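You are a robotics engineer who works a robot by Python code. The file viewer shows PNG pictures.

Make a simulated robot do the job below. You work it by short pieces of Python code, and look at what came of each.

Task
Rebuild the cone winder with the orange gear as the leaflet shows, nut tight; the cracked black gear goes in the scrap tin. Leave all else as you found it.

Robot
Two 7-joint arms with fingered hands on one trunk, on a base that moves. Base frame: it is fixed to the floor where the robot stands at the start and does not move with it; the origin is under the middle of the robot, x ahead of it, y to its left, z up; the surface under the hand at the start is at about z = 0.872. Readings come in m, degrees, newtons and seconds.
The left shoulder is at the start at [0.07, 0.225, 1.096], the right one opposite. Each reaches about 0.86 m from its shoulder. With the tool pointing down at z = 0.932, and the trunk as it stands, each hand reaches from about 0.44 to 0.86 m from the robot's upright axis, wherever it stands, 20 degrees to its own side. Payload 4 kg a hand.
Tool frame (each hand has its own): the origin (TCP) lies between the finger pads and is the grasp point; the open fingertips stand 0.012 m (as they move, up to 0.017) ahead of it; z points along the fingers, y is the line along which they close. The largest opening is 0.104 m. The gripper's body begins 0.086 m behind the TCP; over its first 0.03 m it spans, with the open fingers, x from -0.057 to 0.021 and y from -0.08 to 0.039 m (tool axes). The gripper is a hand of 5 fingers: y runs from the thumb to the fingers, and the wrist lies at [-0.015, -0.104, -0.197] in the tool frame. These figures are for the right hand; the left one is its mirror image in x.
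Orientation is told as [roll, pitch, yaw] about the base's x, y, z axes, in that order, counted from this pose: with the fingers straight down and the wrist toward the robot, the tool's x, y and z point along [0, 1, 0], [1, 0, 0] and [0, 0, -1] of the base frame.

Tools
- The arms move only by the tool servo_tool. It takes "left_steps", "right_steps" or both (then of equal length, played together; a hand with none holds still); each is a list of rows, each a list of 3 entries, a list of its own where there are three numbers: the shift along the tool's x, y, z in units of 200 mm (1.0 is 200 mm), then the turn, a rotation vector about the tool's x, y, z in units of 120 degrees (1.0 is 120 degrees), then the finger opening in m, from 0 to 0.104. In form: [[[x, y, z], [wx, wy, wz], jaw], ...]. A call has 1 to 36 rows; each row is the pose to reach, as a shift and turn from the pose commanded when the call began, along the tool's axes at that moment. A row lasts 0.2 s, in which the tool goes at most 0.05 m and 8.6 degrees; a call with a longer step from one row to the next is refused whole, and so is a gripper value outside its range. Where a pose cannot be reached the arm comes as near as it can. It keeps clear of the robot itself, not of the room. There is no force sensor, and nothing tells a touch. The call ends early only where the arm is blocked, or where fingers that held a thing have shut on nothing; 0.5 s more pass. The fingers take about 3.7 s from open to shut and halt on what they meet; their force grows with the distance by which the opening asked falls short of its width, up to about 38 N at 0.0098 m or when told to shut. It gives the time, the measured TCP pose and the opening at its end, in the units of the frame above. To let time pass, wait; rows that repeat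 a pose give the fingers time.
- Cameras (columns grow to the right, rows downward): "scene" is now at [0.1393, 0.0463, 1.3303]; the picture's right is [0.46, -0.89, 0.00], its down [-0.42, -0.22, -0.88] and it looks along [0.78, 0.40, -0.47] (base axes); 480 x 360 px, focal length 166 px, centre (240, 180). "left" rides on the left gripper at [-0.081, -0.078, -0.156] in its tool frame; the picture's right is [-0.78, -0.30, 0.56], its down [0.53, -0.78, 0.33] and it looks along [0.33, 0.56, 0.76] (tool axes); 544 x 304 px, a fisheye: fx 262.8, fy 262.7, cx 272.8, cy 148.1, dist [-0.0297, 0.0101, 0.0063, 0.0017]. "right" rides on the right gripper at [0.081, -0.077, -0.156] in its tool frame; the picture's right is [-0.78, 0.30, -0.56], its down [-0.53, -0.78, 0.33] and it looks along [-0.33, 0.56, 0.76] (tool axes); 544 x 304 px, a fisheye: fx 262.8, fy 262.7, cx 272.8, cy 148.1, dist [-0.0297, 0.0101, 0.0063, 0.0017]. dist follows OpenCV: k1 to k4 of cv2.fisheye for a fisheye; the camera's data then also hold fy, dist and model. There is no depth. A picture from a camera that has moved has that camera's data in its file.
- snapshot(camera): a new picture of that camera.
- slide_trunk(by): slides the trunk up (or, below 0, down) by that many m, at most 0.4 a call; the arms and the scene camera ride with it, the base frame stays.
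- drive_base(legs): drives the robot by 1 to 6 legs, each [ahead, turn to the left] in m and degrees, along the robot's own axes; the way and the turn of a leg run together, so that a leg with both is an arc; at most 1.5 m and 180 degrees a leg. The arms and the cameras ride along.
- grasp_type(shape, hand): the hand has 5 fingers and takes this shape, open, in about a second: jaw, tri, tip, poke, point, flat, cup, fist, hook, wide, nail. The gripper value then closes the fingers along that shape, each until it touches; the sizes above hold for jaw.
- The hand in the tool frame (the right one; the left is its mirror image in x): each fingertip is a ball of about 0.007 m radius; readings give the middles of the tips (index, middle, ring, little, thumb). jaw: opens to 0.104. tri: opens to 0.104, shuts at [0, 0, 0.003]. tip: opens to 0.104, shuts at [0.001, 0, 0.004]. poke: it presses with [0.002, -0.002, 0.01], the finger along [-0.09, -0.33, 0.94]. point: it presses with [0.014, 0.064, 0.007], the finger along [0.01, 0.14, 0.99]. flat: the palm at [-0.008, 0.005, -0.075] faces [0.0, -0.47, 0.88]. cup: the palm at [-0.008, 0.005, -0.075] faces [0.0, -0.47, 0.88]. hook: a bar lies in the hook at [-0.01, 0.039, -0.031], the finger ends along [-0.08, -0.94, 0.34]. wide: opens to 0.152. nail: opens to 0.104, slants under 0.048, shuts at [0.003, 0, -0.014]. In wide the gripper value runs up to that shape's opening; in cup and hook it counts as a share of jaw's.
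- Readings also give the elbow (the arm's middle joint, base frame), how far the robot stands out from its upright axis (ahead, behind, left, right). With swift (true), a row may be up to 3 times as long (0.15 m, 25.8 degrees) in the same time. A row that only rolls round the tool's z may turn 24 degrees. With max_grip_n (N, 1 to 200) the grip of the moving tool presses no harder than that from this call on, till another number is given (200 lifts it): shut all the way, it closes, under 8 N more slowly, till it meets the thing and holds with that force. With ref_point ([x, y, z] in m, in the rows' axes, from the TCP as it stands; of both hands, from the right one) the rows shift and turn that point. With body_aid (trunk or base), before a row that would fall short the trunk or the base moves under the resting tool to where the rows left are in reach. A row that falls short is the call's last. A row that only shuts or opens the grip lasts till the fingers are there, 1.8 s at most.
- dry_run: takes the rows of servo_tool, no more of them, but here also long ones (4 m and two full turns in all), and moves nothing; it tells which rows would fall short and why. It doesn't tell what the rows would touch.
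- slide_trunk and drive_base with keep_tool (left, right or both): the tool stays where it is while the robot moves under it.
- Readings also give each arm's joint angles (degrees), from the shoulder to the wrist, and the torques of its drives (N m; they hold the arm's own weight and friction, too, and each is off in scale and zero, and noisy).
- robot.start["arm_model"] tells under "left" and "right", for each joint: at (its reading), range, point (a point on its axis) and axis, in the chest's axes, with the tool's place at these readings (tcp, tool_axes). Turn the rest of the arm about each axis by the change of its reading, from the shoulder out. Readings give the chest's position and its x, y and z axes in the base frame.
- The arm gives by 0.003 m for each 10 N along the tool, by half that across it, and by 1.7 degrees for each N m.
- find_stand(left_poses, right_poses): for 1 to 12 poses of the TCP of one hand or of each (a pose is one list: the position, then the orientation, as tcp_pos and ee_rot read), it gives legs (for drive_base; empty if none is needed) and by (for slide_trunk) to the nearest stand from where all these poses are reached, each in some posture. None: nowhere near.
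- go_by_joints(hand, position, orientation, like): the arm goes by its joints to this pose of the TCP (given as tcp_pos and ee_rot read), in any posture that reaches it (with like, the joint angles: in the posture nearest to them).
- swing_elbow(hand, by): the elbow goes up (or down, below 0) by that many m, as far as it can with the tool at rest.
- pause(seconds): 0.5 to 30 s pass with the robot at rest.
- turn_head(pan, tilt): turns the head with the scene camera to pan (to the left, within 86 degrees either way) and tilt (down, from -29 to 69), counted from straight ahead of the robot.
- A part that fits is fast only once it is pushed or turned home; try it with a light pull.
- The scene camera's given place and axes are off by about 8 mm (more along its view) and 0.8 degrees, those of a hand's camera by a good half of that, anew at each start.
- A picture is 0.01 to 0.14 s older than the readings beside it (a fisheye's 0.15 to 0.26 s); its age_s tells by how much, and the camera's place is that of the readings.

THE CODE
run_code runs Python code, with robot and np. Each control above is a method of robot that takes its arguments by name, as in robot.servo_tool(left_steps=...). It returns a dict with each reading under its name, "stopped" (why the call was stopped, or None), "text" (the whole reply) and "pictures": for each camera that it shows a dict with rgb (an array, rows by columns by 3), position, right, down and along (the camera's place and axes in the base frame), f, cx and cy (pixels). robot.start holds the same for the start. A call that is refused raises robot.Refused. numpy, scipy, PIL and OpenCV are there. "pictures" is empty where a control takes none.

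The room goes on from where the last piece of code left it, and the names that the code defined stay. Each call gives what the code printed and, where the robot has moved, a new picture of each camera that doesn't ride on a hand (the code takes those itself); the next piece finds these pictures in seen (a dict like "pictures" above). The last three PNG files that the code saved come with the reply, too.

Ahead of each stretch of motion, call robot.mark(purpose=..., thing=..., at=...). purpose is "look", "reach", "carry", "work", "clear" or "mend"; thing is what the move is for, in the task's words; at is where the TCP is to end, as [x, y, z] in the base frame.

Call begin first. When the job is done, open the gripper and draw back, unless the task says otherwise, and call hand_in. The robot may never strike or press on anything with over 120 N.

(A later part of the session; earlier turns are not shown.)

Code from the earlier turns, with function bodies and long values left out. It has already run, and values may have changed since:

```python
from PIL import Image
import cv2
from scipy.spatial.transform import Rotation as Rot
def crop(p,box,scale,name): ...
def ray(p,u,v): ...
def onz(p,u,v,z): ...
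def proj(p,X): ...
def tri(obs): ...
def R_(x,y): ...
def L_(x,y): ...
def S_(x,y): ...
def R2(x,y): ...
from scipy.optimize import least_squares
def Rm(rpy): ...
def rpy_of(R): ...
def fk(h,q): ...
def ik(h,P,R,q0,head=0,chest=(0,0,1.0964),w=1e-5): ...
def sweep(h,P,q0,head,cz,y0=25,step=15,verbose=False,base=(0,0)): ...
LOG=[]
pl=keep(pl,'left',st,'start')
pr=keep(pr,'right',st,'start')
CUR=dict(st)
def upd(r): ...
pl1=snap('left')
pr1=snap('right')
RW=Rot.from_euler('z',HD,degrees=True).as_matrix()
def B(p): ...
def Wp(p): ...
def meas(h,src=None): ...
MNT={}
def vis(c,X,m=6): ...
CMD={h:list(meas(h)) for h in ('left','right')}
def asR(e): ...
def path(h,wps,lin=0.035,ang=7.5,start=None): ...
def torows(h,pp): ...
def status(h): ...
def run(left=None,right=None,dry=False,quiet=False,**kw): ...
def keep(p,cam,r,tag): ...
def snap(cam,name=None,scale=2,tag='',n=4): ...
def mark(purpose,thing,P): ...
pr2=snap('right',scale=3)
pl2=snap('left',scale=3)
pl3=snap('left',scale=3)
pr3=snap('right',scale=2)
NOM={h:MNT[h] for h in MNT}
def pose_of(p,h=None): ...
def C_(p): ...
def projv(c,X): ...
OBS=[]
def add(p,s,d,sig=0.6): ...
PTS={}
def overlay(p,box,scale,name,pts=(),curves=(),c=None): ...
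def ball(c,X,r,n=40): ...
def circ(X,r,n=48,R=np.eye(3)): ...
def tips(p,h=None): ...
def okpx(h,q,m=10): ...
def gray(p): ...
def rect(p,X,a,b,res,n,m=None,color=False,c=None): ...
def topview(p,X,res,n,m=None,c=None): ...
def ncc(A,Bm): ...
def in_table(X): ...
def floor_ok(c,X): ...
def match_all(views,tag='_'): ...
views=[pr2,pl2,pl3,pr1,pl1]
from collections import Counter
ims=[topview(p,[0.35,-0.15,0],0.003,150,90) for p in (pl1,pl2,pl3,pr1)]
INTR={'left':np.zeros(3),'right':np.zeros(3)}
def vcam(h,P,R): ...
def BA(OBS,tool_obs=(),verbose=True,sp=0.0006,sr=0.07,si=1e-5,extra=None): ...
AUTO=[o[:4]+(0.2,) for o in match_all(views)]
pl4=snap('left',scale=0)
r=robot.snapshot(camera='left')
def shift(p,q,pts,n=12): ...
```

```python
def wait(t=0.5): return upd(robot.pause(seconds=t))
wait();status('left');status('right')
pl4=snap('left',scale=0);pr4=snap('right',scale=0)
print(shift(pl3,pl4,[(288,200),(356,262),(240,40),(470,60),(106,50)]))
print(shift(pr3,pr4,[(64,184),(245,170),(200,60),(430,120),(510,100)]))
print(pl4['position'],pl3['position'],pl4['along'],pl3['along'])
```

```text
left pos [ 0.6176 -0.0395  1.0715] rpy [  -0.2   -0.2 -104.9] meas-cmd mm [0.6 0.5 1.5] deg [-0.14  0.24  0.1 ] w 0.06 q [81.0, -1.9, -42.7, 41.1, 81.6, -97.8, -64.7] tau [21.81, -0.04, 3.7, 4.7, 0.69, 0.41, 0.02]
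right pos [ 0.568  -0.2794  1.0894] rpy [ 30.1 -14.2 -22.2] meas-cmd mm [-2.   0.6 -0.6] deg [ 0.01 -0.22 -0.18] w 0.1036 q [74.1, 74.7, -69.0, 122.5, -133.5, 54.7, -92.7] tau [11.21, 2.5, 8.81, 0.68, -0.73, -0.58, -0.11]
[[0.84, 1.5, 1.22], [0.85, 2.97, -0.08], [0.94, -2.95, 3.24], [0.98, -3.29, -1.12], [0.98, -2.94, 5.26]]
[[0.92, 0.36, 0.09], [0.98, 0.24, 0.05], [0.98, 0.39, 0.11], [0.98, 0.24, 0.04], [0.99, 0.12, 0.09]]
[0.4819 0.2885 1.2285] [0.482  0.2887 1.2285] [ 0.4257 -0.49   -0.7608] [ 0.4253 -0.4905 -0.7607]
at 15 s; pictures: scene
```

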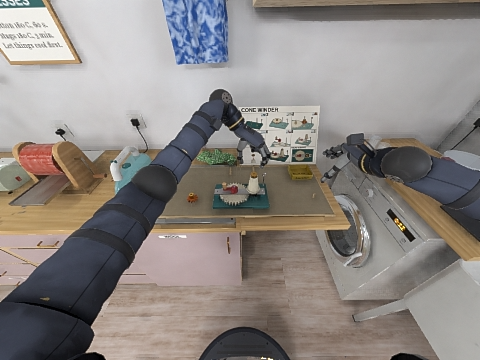

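```python
def transfer(src,dst,OBS):
    out=[]
    for o in OBS:
        if o[0]!=src['id'] or o[1] not in PTS: continue
        q=np.array(o[2:4]);q2=q+projv(C_(dst),PTS[o[1]])[0]-projv(C_(src),PTS[o[1]])[0]
        m=ncc(cv2.getRectSubPix(gray(src),(13,13),tuple(map(float,q))),cv2.getRectSubPix(gray(dst),(25,25),tuple(map(float,q2))))
        if m and m[0]>0.8: out.append((dst['id'],o[1],q2[0]+m[1],q2[1]+m[2],o[4]))
    return out
OBS2=[o for o in OBS if o[0] in (3,4,8)]+transfer(pl3,pl4,OBS)+transfer(pr2,pr4,OBS)+transfer(pl1,pl,OBS)+transfer(pr1,pr,OBS)
print(Counter(o[0] for o in OBS2))
import inspect
pl2['loose']=6
def BA(OBS,tool_obs=(),verbose=True,sp=0.0006,sr=0.07,si=1e-5,extra=None):
    ids=sorted({o[0] for o in OBS});cn=Counter(o[1] for o in OBS);names=[n for n in sorted(cn) if cn[n]>1]
    O=[o for o in OBS if cn[o[1]]>1]
    X0=np.array([PTS[n] if n in PTS else tri([(C_(LOG[o[0]]),o[2],o[3]) for o in O if o[1]==n])[0] for n in names])
    base={i:pose_of(LOG[i]) for i in ids}
    grp={i:(np.array([names.index(o[1]) for o in O if o[0]==i],int),np.array([o[2:5] for o in O if o[0]==i])) for i in ids}
    fl=[k for k,n in enumerate(names) if 'floor' in n];lf=[k for k,n in enumerate(names) if 'leaf' in n]
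    same=[[k for k,n in enumerate(names) if 'gear' in n],[k for k,n in enumerate(names) if n in('FL','FR','BL','BR')]]
    N0=18
    def unpack(x):
        for k,h in enumerate(('left','right')):
            MNT[h]=(NOM[h][0]+x[6*k:6*k+3],Rot.from_rotvec(x[6*k+3:6*k+6]).as_matrix()@NOM[h][1]);INTR[h]=x[12+3*k:15+3*k].copy()
        poses={i:(base[i][0]+x[N0+6*k:N0+3+6*k],Rot.from_rotvec(x[N0+3+6*k:N0+6+6*k]).as_matrix()@base[i][1]) for k,i in enumerate(ids)}
        return poses,x[N0+6*len(ids):].reshape(-1,3)
    pri=np.r_[np.tile([.005]*3+[np.radians(.6)]*3,2),[si]*6,np.concatenate([np.array([sp]*3+[np.radians(sr)]*3)*LOG[i].get('loose',1) for i in ids])]
    rob=lambda e:np.sign(e)*np.sqrt(4*np.log1p(e*e/4))
    def f(x):
        poses,X=unpack(x);r=[x[:len(pri)]/pri]
        for i in ids:
            k,o=grp[i];r.append(rob(((projv(vcam(LOG[i]['cam'],*poses[i]),X[k])-o[:,:2])/o[:,2:]).ravel()))
        r.append(X[fl,2]/0.002)
        A=np.c_[X[lf,1:],np.ones(len(lf))];r.append(rob((A@np.linalg.lstsq(A,X[lf,0],rcond=None)[0]-X[lf,0])/0.0005))
        for g in same:
            if g: r.append((X[g,2]-X[g,2].mean())/0.0007)
        for h,Xt,u,v,s in tool_obs: r.append((projv(vcam(h,np.zeros(3),np.eye(3)),Xt)[0]-[u,v])/s)
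        if extra: r.append(extra(dict(zip(names,X)),poses))
        return np.concatenate(r)
    x0=np.r_[np.concatenate([np.r_[MNT[h][0]-NOM[h][0],Rot.from_matrix(MNT[h][1]@NOM[h][1].T).as_rotvec()] for h in ('left','right')]),np.zeros(6+6*len(ids)),X0.ravel()]
    s=least_squares(f,x0,x_scale=0.001,max_nfev=30)
    poses,X=unpack(s.x);sd=np.sqrt(np.diag(np.linalg.inv(s.jac.T@s.jac)))
    for i in ids: LOG[i]['pose']=poses[i]
    for n,x in zip(names,X): PTS[n]=x
    if verbose:
        print('cost',np.sum(s.fun**2),len(s.fun)-len(x0))
        for k,h in enumerate(('left','right')): print(h,np.round(s.x[6*k:6*k+3]*1000,1),np.round(np.degrees(s.x[6*k+3:6*k+6]),2),'sd',np.round(sd[6*k:6*k+3]*1000,1),np.round(np.degrees(sd[6*k+3:6*k+6]),2),'intr',INTR[h],sd[12+3*k:15+3*k])
        for k,i in enumerate(ids): print(i,LOG[i]['cam'],np.round(s.x[N0+6*k:N0+3+6*k]*1000,1),np.round(np.degrees(s.x[N0+3+6*k:N0+6+6*k]),2))
        for k,n in enumerate(names):
            if not n.startswith('_'): print(n,X[k],np.round(sd[N0+6*len(ids)+3*k:][:3]*1000,1))
    return s
s=BA(OBS2,verbose=False)
views=[pr4,pl2,pl4,pr1,pl1,pl,pr]
AUTO=[o[:4]+(0.2,) for o in match_all(views)]
s=BA(OBS2+AUTO,si=0.01,verbose=False);print(np.sum(s.fun**2),INTR)
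s=BA(OBS2+AUTO)
overlay(pl4,(210,110,350,270),7,'a.png',curves=[ball(C_(pl4),t,.007) for t in tips(pl4)]);
overlay(pr4,(0,120,120,220),9,'b.png',curves=[ball(C_(pr4),t,.007) for t in tips(pl4)]);
```

```text
Counter({4: 9, 3: 6, 8: 6, 12: 6, 13: 6, 1: 6, 2: 4})
leaf 35
floor 31
gear 4
counter 2
159.52240713406678 {'left': array([0.0008, 0.0027, 0.0055]), 'right': array([ 0.0001, -0.0063,  0.0064])}
cost 164.62799777764494 321
left [-5.6 -6.8  1.5] [0.52 0.04 0.15] sd [1.2 1.  1.8] [0.07 0.08 0.17] intr [0. 0. 0.] [0. 0. 0.]
right [-2.3  3.  -0.6] [0.21 0.02 0.25] sd [1.1 1.3 1.8] [0.09 0.09 0.16] intr [ 0. -0.  0.] [0. 0. 0.]
1 left [-0.  -0.3 -0.2] [ 0.06 -0.    0.01]
2 right [ 0.1 -0.4  0.1] [-0.01  0.03 -0.01]
3 left [-0.1  0.3 -0.4] [-0.04 -0.    0.03]
4 right [-0.1  0.6  0.1] [ 0.04 -0.03  0.  ]
8 left [ 0.5 -2.7  0.2] [ 0.25  0.12 -0.13]
12 left [0.  0.  0.5] [-0.    0.02 -0.04]
13 right [ 0.2 -0.1 -0.2] [-0.02 -0.   -0.01]
BL [0.6946 0.1181 0.8926] [1.9 1.3 1.9]
BR [ 0.696  -0.1141  0.8922] [2.  1.3 2. ]
FL [0.5568 0.1204 0.8919] [1.2 1.  2. ]
FR [ 0.5578 -0.1133  0.8921] [1.2 1.1 1.9]
cpin [0.6257 0.0313 0.9449] [1.5 0.9 1.8]
lpin [0.6269 0.1068 0.9175] [1.6 1.2 2.1]
matFR [ 0.5218 -0.3723  0.8763] [1.6 3.8 4.2]
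npin [ 0.6256 -0.0502  1.0112] [1.6 1.  1.9]
peg [ 0.6159 -0.3184  0.8973] [2.1 3.3 3.7]
rpin [ 0.6254 -0.0894  0.9193] [1.6 1.1 2.1]
screw [0.5149 0.0402 0.8711] [1.  0.8 2. ]
at 15 s; pictures: a.png, b.png
```

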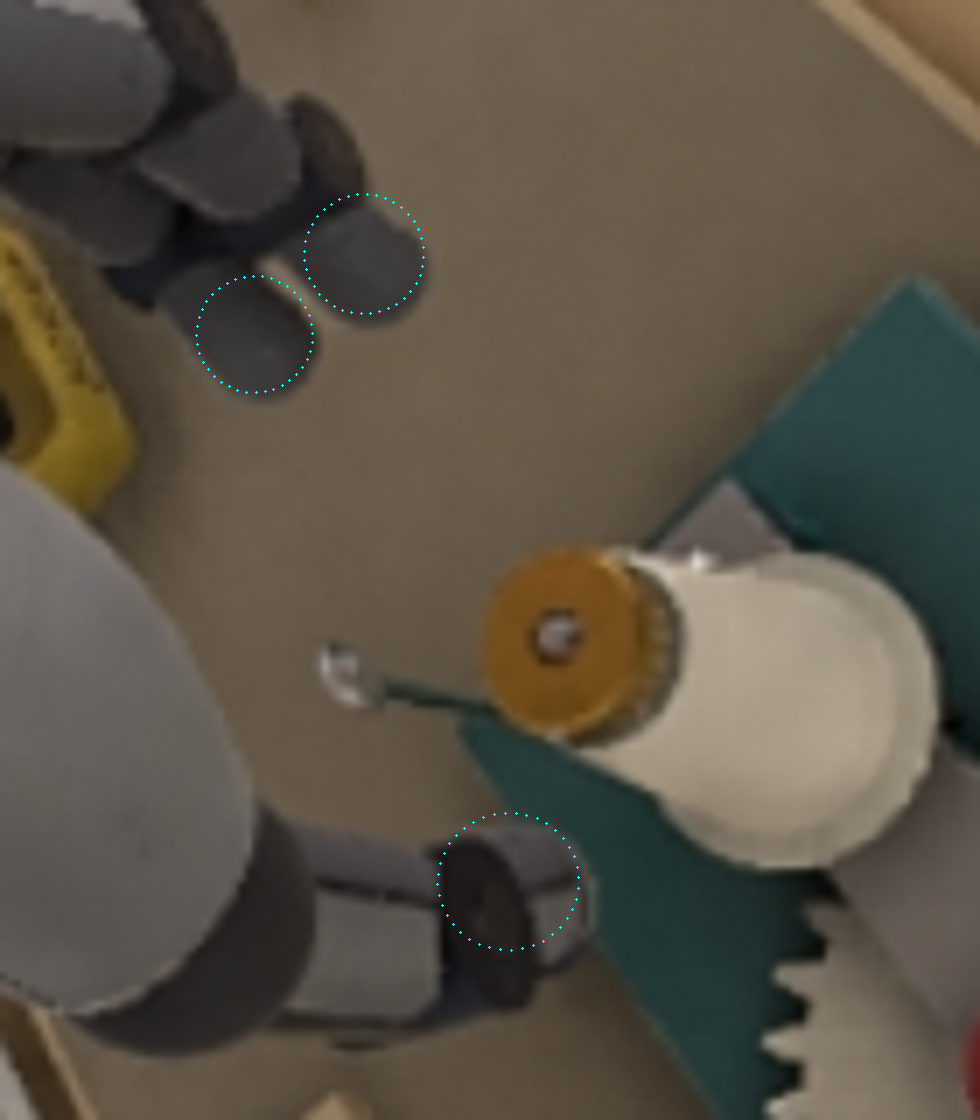

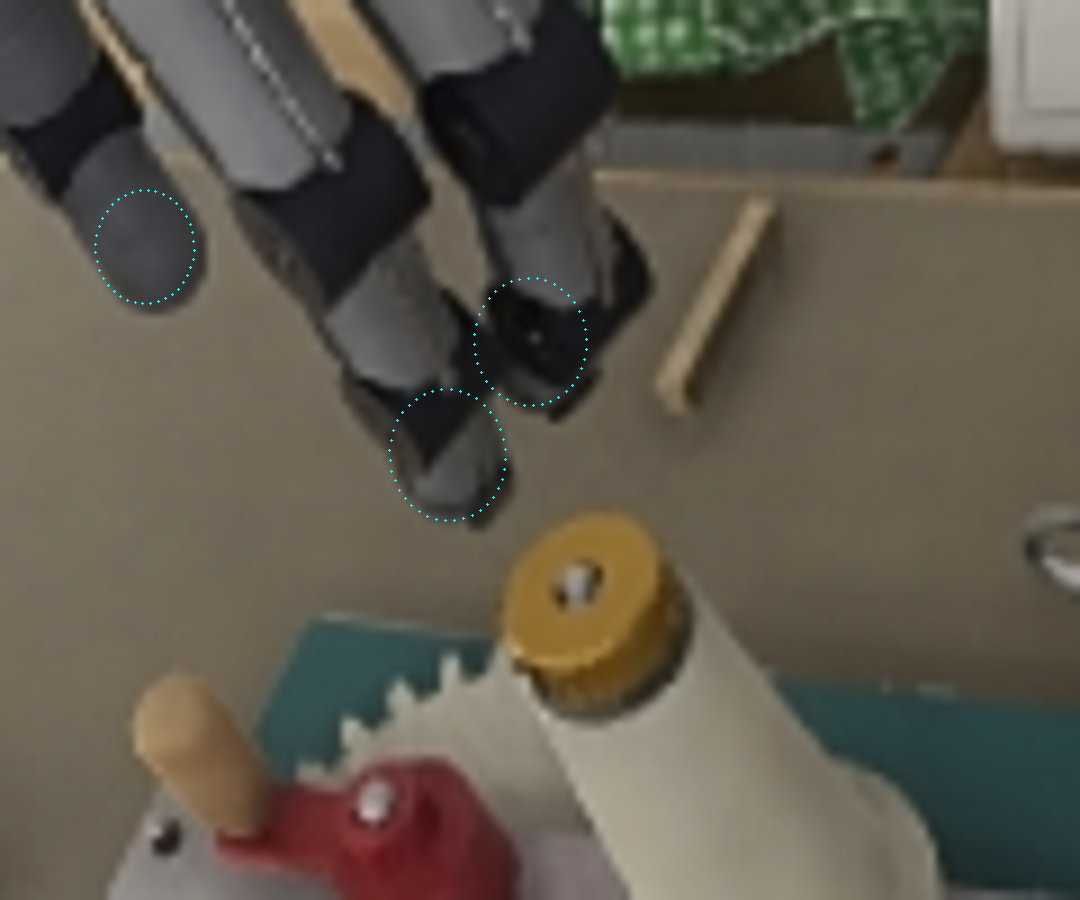

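```python
SP=np.array([0.6256,-0.0502]);SH=np.array([0.6257,0.0313])
def at(xy,z): return np.array([xy[0],xy[1],z])
def around(p,X,half,scale,name=None,**kw):
    q=np.round(projv(kw.get('c') or C_(p),X)[0]).astype(int)
    hx,hy=(half,half) if np.isscalar(half) else half
    return overlay(p,(q[0]-hx,q[1]-hy,q[0]+hx,q[1]+hy),scale,name,**kw)
def save(ims,name,cols=2):
    ims=list(ims)
    while len(ims)%cols: ims.append(np.zeros_like(ims[0]))
    Image.fromarray(np.vstack([np.hstack(ims[i:i+cols]) for i in range(0,len(ims),cols)])).save(name)
cur=[circ(at(SP,1.010),.013),circ(at(SP,0.998),.013),circ(at(SP,0.921),.0255),circ(at(SP,0.924),.0215)]
save([around(p,at(SP,0.97),45,7,curves=cur) for p in (pl4,pl2,pr4,pr1)],'a.png')
cur=[circ(at(SH,0.945),.0065,24),circ(at(SH,0.936),.014),circ(at(SH,0.920),.014),circ(at(SH+[0,.041],0.963),.008,24)]
save([around(p,at(SH+[0,.025],0.935),45,7,curves=cur) for p in (pl4,pl2,pl1,pr1)],'b.png')
```

```text
at 15 s; pictures: a.png, b.png
```

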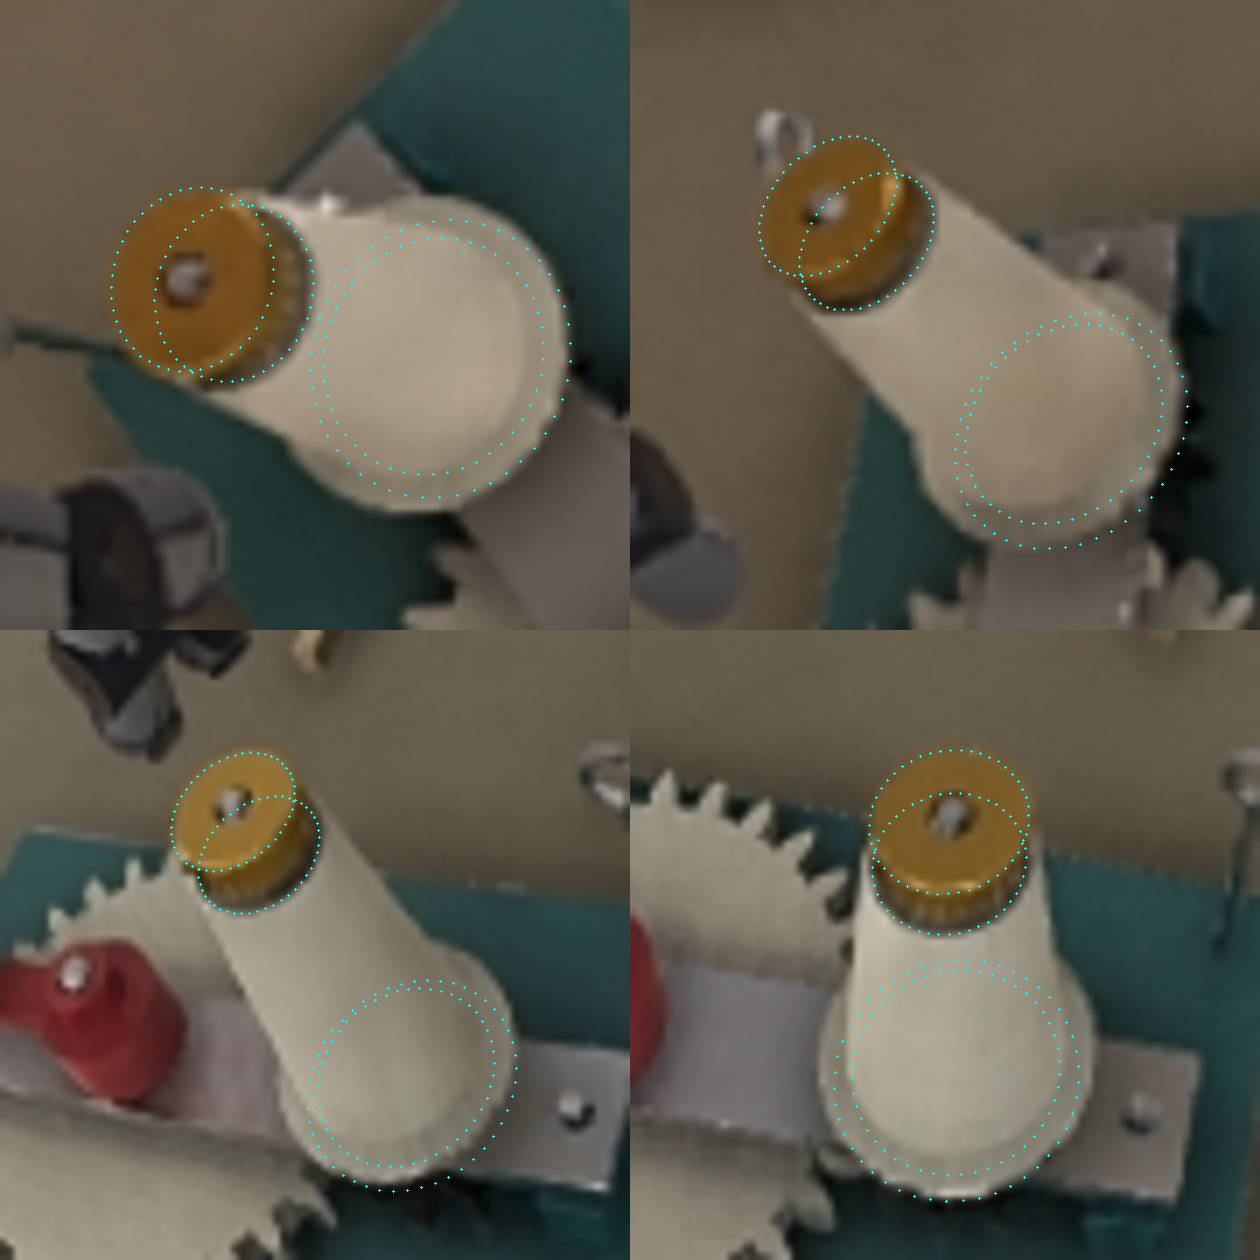

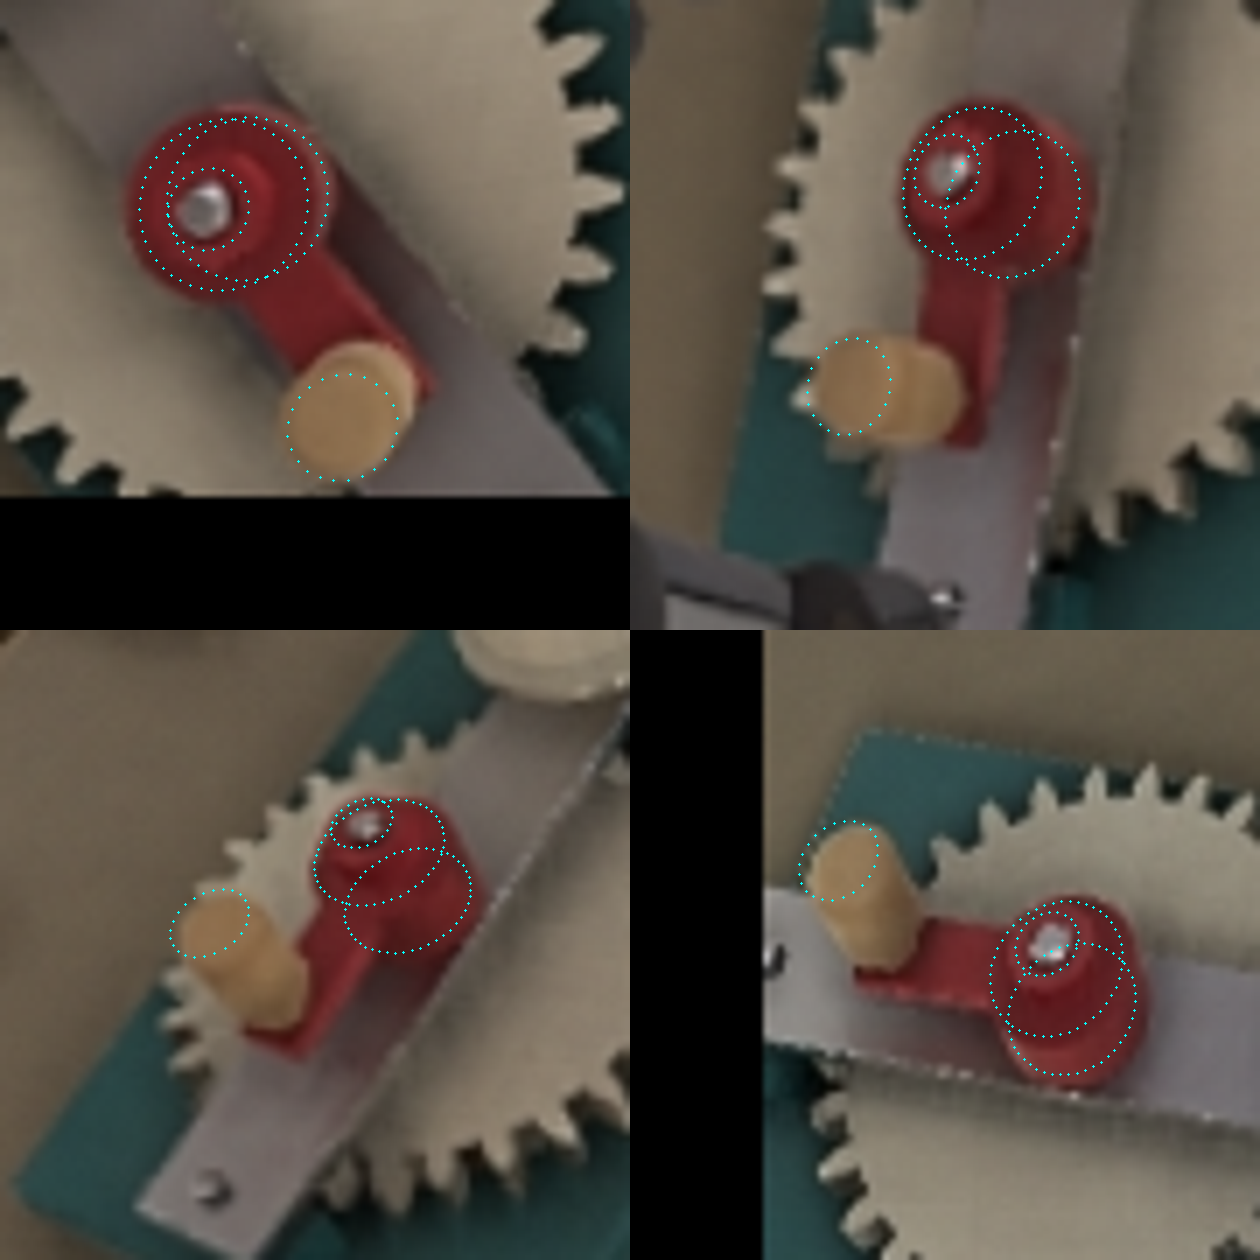

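```python
def cmdoff(p):
    h=p['cam'];P,R=p.get('pose') or pose_of(p)
    return P-p['cmd'][h][0],np.degrees(Rot.from_matrix(R@p['cmd'][h][1].T).as_rotvec())
print(cmdoff(pl4),cmdoff(pr4),pl1['pose'][0]-meas('left',pl1)[0],pr1['pose'][0]-meas('right',pr1)[0])
CMD['left'][0]=CMD['left'][0]+(cmdoff(pl4)[0]+pl1['pose'][0]-meas('left',pl1)[0])/2
def about(xy,z,e,off):
    """TCP so that the tool point off lies at (xy,z)"""
    return at(xy,z)-asR(e)@np.array(off)
NOFF=np.array([0,0.001,0.0035])
mark('reach','nut',about(SP,1.006,-105,NOFF))
r=run(left=path('left',[(about(SP,1.03,-105,NOFF),-105,0.046,0.02),(about(SP,1.006,-105,NOFF),-105,0.042,0.012)]));wait();status('left');print(CUR['left_fingertips'])
pl5=snap('left',scale=0);pr5=snap('right',scale=0);print(cmdoff(pl5))
cur=[circ(at(SP,1.010),.013),circ(at(SP,1.0),.013)]
save([around(p,at(SP,1.005),50,7,curves=cur+[ball(C_(p),t,.007) for t in tips(pl5)]) for p in (pl5,pr5)],'a.png')
```

```text
(array([-0.0002,  0.001 ,  0.0023]), array([-0.1281,  0.1988,  0.0971])) (array([-0.001 ,  0.0001, -0.0017]), array([-0.066 , -0.1988, -0.2008])) [0.0002 0.0011 0.    ] [-0.0002  0.001  -0.0005]
left pos [ 0.6274 -0.0493  1.0098] rpy [  -0.3   -0.1 -104.9] meas-cmd mm [ 1.5 -0.   0.3] deg [-0.02  0.32  0.1 ] w 0.0419 q [80.8, -1.5, -58.5, 35.1, 93.8, -87.9, -70.6] tau [22.23, -1.01, 4.34, 3.27, 0.65, 0.33, 0.01]
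left pos [ 0.6271 -0.0495  1.0102] rpy [  -0.3   -0.1 -104.9] meas-cmd mm [ 1.3 -0.2  0.7] deg [-0.02  0.32  0.1 ] w 0.0419 q [80.8, -1.5, -58.5, 35.2, 93.8, -87.9, -70.5] tau [22.75, -0.45, 4.01, 3.51, 0.76, 0.31, 0.03]
[[-0.0071, 0.0275, 0.0036], [0.0087, 0.0281, 0.0034], [0.0249, -0.0074, -0.0543], [0.0359, -0.0076, -0.0615], [0.0002, -0.0294, 0.0032]]
(array([0.0003, 0.0001, 0.0004]), array([-0.0412,  0.264 ,  0.1099]))
at 17 s; pictures: scene, a.png
```

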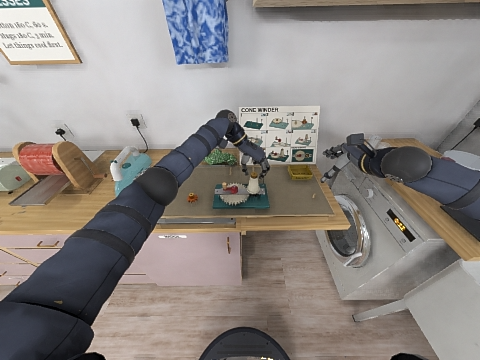

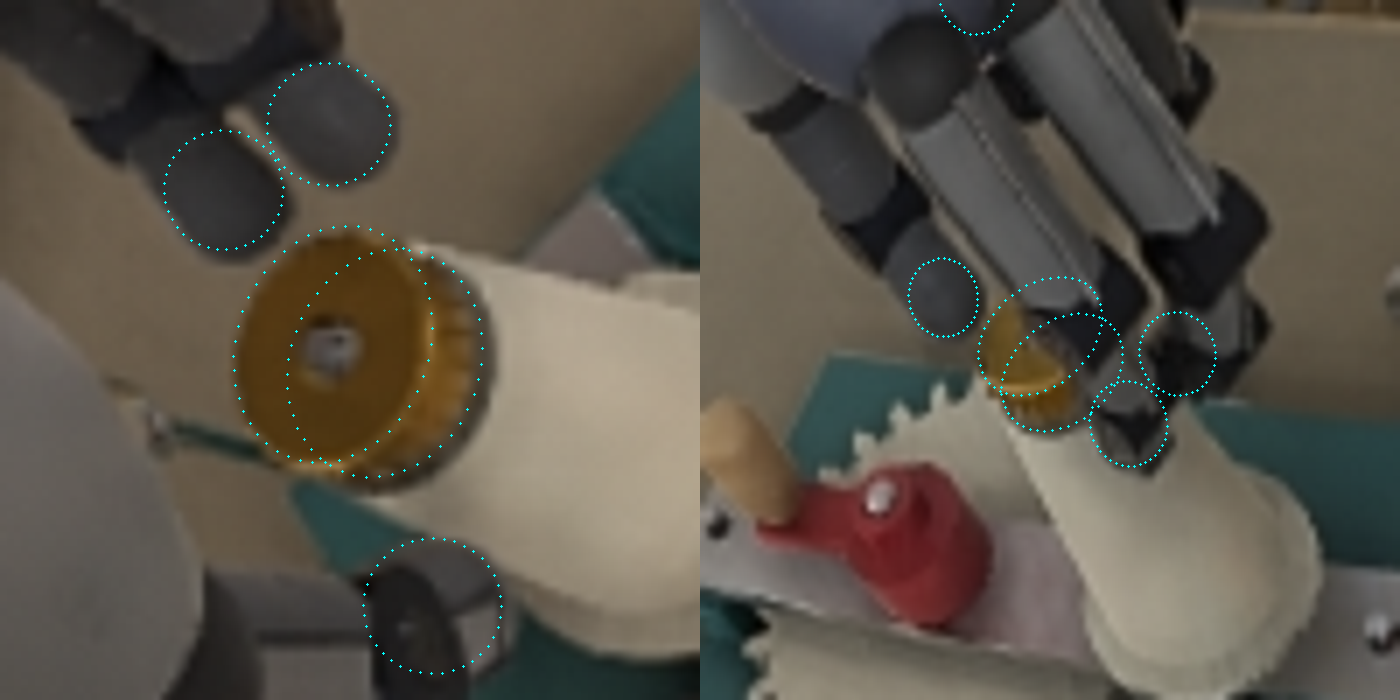

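```python
def grip(h,w,n=1,**kw): return run(**{h:[(CMD[h][0],CMD[h][1],w)]*n},**kw)
def arc(h,xy,z0,z1,y0,y1,jaw,off,step=15):
    n=max(1,int(np.ceil(abs(y1-y0)/step-1e-6)))
    return [(about(xy,z0+(z1-z0)*i/n,y0+(y1-y0)*i/n,off),asR(y0+(y1-y0)*i/n),jaw) for i in range(1,n+1)]
mark('work','nut',about(SP,1.006,45,NOFF))
r=grip('left',0.012,max_grip_n=28);wait();status('left');print(CUR['left_fingertips'],CUR['clock'])
pl6=snap('left',scale=0)
r=run(left=arc('left',SP,1.006,1.006,-105,-75,0.012,NOFF,step=7.5));wait();status('left');print(CUR['left_fingertips'])
pl7=snap('left',scale=0);pr7=snap('right',scale=0)
save([around(p,at(SP,1.005),50,7,curves=cur[:1]) for p in (pl6,pl7,pr5,pr7)],'a.png')
print(shift(pr5,pr7,[(127,280),(113,227),(141,200),(45,255)]))
```

```text
left pos [ 0.6269 -0.0495  1.0103] rpy [  -0.1   -0.4 -104.8] meas-cmd mm [ 1.1 -0.3  0.8] deg [-0.36  0.2   0.2 ] w 0.018 q [80.8, -1.4, -58.4, 35.3, 93.9, -87.8, -70.6] tau [22.59, -0.14, 4.22, 3.3, 0.6, 0.31, -0.03]
left pos [ 0.6273 -0.0498  1.0091] rpy [   0.    -0.4 -104.7] meas-cmd mm [ 1.5 -0.6 -0.4] deg [-0.39  0.1   0.3 ] w 0.0173 q [80.8, -1.4, -58.4, 35.2, 93.9, -87.7, -70.6] tau [21.28, -0.52, 3.47, 3.74, 0.56, -0.31, 0.08]
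[[-0.0098, 0.0159, 0.0042], [0.0096, 0.0161, 0.0039], [0.0236, -0.006, -0.0636], [0.0365, -0.0073, -0.0694], [-0.0018, -0.0168, 0.002]] 18.8
left pos [ 0.627  -0.0504  1.0087] rpy [  0.1  -0.2 -75.1] meas-cmd mm [ 1.7 -1.2 -0.8] deg [-0.17 -0.15 -0.1 ] w 0.0173 q [74.9, 9.5, -60.4, 62.6, 81.4, -73.0, -29.5] tau [20.72, -1.37, 5.18, 3.41, 0.51, 0.13, 0.13]
left pos [ 0.6276 -0.0504  1.0088] rpy [  0.2  -0.2 -75.1] meas-cmd mm [ 2.3 -1.1 -0.7] deg [-0.14 -0.24 -0.1 ] w 0.0167 q [75.0, 9.5, -60.4, 62.5, 81.5, -73.0, -29.6] tau [20.61, -1.72, 5.25, 3.27, 0.81, -0.07, 0.17]
[[-0.0097, 0.015, 0.0038], [0.0087, 0.016, 0.0039], [0.0247, -0.0044, -0.0659], [0.0366, -0.0052, -0.0706], [0.0036, -0.0161, 0.0022]]
[[0.97, -0.12, 0.07], [0.98, -0.13, 0.14], None, [0.93, -2.31, 0.23]]
at 21 s; pictures: scene, a.png
```

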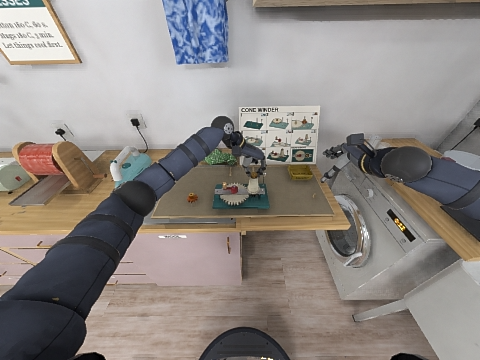

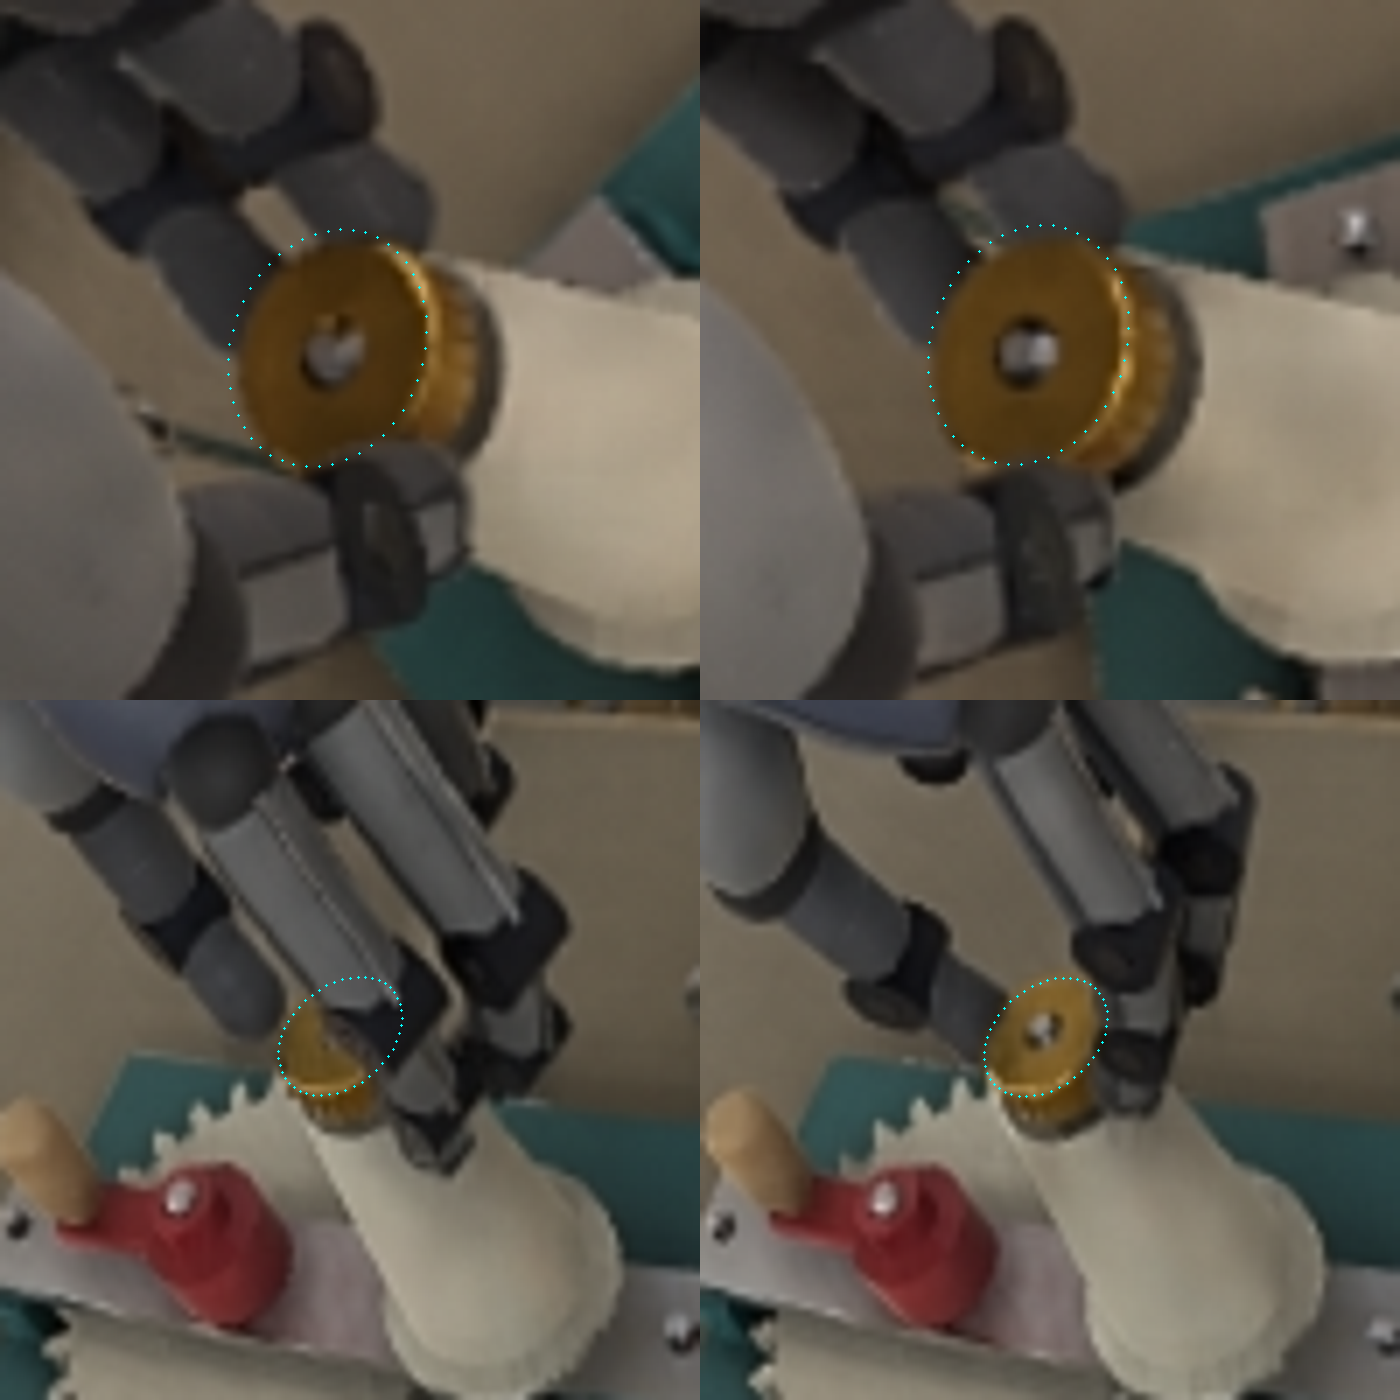

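```python
pp=arc('left',SP,1.006,1.0075,-75,45,0.012,NOFF,step=12)
run(left=pp,dry=True)
r=run(left=pp);wait();status('left');print(CUR['left_fingertips'])
pl8=snap('left',scale=2,n=8);pr8=snap('right',scale=0)
def enh(im):
    g=im.astype(float);return np.clip((g-np.percentile(g,1))/(np.percentile(g,99)-np.percentile(g,1))*255,0,255).astype(np.uint8)
save([enh(around(p,at(SP,1.006),25,14)) for p in (pl6,pl7,pl8,pr8)],'a.png')
print(shift(pr5,pr8,[(127,280),(113,227),(141,200),(45,255)]))
```

```text
10 rows every row is in reach
left fingertips at the last pose, as now bent (base frame): [[0.603, 0.229, 1.006], [0.586, 0.236, 1.006], [0.564, 0.223, 1.076], [0.552, 0.226, 1.08], [0.58, 0.204, 1.008]]
left pos [ 0.6239 -0.0473  1.0103] rpy [ 0.1 -0.3 45.4] meas-cmd mm [-1.   3.6 -0.7] deg [ 0.28 -0.14  0.4 ] w 0.0128 q [84.1, -7.4, -79.6, 58.7, 42.7, -107.8, 102.8] tau [20.78, -4.75, 6.35, 2.46, -0.31, 1.83, 0.26]
left pos [ 0.6239 -0.0474  1.0102] rpy [ 0.1 -0.3 45.3] meas-cmd mm [-1.   3.5 -0.8] deg [ 0.28 -0.14  0.3 ] w 0.0125 q [84.2, -7.6, -79.6, 58.5, 42.7, -107.9, 102.8] tau [20.31, -4.08, 5.84, 1.94, -0.38, 1.59, 0.24]
[[-0.009, 0.0159, 0.0049], [0.0085, 0.0128, 0.0039], [0.0249, -0.0059, -0.0609], [0.0357, -0.007, -0.0666], [0.0067, -0.0164, 0.0032]]
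[[0.97, 0.63, -0.13], [0.94, 0.6, -0.11], None, [0.99, 0.98, 0.1]]
at 24 s; pictures: scene, left.png, a.png
```

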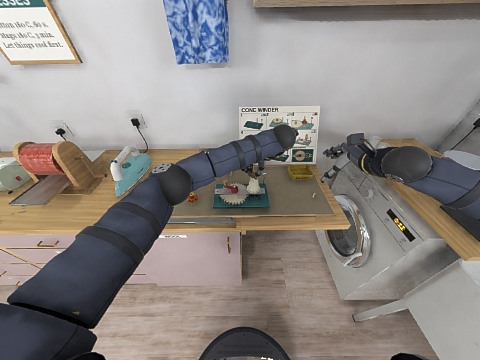

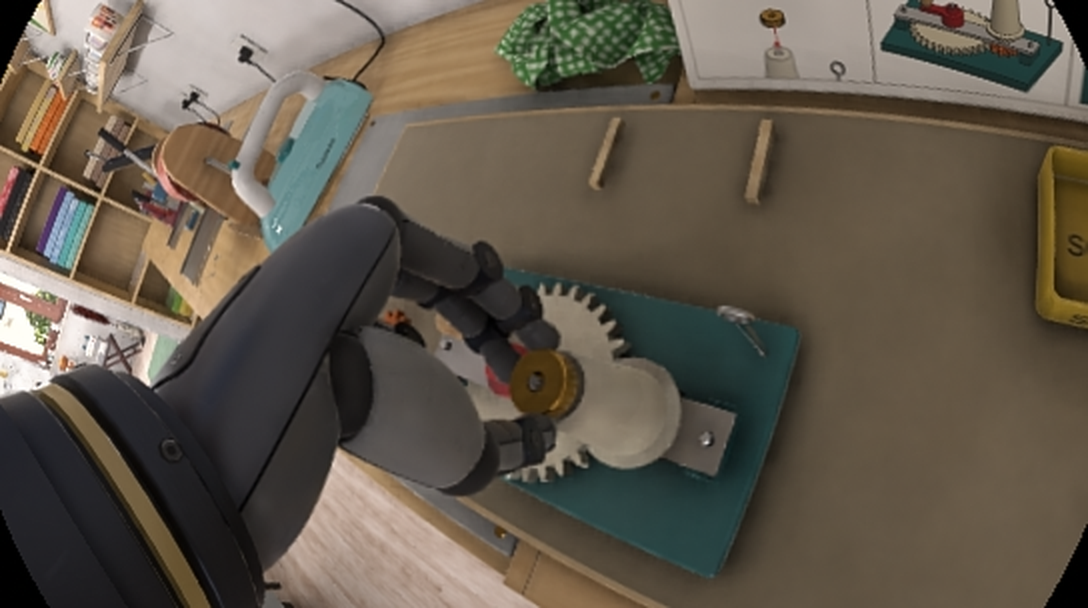

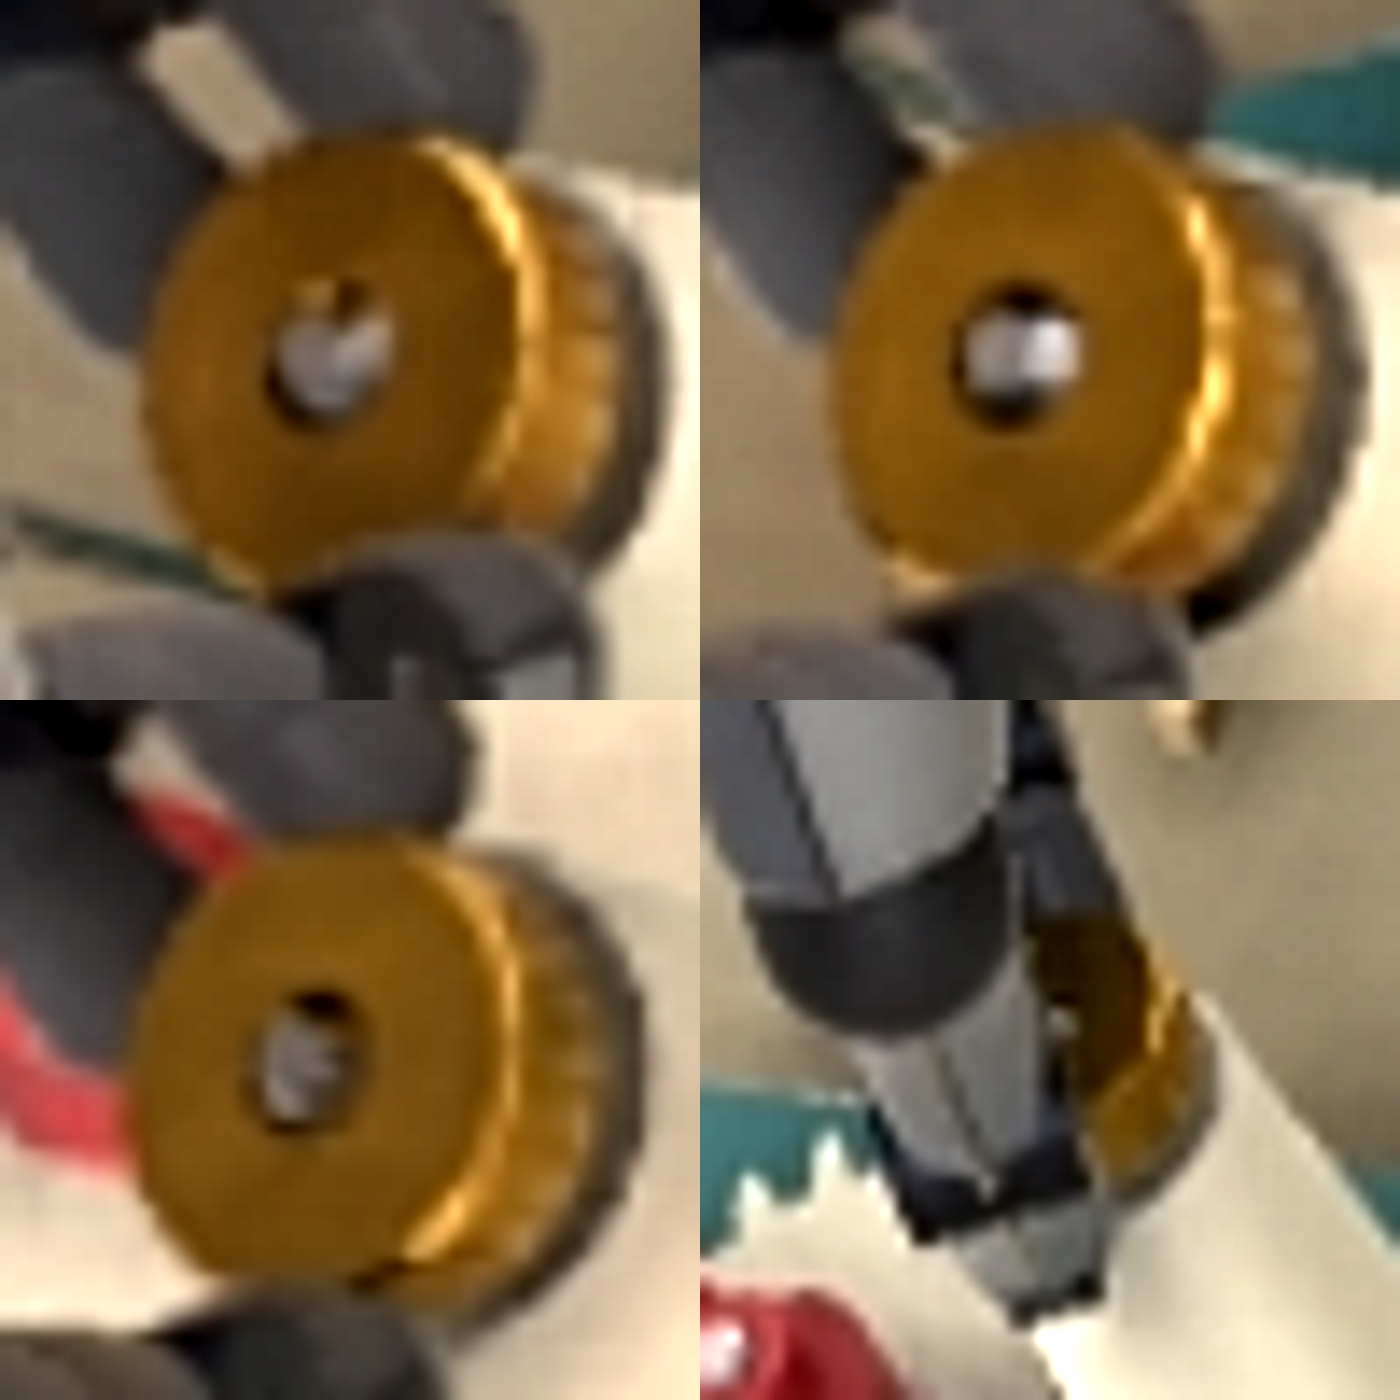

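```python
r=grip('left',0.04);wait();status('left');print(CUR['left_fingertips'])
pl9=snap('left',scale=0,n=8)
r=run(left=arc('left',SP,1.0075,1.007,45,-105,0.04,NOFF,step=20));wait();status('left');print(CUR['left_fingertips'],CUR['clock'])
pl10=snap('left',scale=0,n=8);pr10=snap('right',scale=0)
print(cmdoff(pl8),cmdoff(pl9),cmdoff(pl10))
save([enh(around(p,at(SP,1.006),25,14)) for p in (pl5,pl10,pl8,pl9)],'a.png')
print(shift(pl5,pl10,[(268,189),(325,215),(355,275),(350,135)],n=10))
```

```text
left pos [ 0.6255 -0.0514  1.0097] rpy [-0.  -0.1 45.1] meas-cmd mm [ 0.6 -0.5 -1.3] deg [ 0.07 -0.07  0.1 ] w 0.0401 q [84.2, -7.9, -79.5, 58.2, 42.7, -107.4, 102.8] tau [20.49, -0.41, 5.33, 1.58, -0.65, -0.12, -0.04]
left pos [ 0.6255 -0.051   1.0098] rpy [ 0.1 -0.3 45.2] meas-cmd mm [ 0.6 -0.1 -1.2] deg [ 0.28 -0.14  0.2 ] w 0.0401 q [84.2, -7.9, -79.5, 58.2, 42.7, -107.5, 102.7] tau [20.72, -0.48, 5.19, 1.42, -0.63, -0.12, 0.0]
[[-0.0081, 0.028, 0.0034], [0.0093, 0.0268, 0.0036], [0.0251, -0.007, -0.0554], [0.0369, -0.0075, -0.0617], [0.001, -0.0287, 0.003]]
left pos [ 0.6265 -0.049   1.0094] rpy [  -0.3   -0.4 -105. ] meas-cmd mm [ 0.6  0.3 -1.1] deg [-0.31  0.39 -0.  ] w 0.0401 q [83.8, -0.4, -68.9, 34.6, 104.4, -84.7, -71.4] tau [23.17, -0.3, 4.22, 2.79, 0.66, 0.38, 0.03]
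left pos [ 0.6268 -0.0494  1.0092] rpy [  -0.3   -0.1 -104.9] meas-cmd mm [ 1.  -0.2 -1.3] deg [-0.02  0.32  0.1 ] w 0.0401 q [83.8, -0.4, -69.0, 34.7, 104.3, -84.6, -71.2] tau [22.67, 0.01, 4.56, 2.73, 0.71, 0.31, 0.03]
[[-0.0081, 0.028, 0.0034], [0.0093, 0.0268, 0.0036], [0.0251, -0.007, -0.0554], [0.0369, -0.0075, -0.0617], [0.001, -0.0287, 0.003]] 28.4
(array([-0.0005,  0.0042, -0.0006]), array([ 0.3184, -0.1367,  0.3631])) (array([ 0.0009,  0.0005, -0.0005]), array([ 0.2383, -0.1543,  0.1774])) (array([ 0.0004,  0.0002, -0.0011]), array([-0.027 ,  0.3583,  0.044 ]))
[[0.8, 1.07, 1.39], None, [0.94, 0.99, 1.03], None]
at 28 s; pictures: scene, a.png
```

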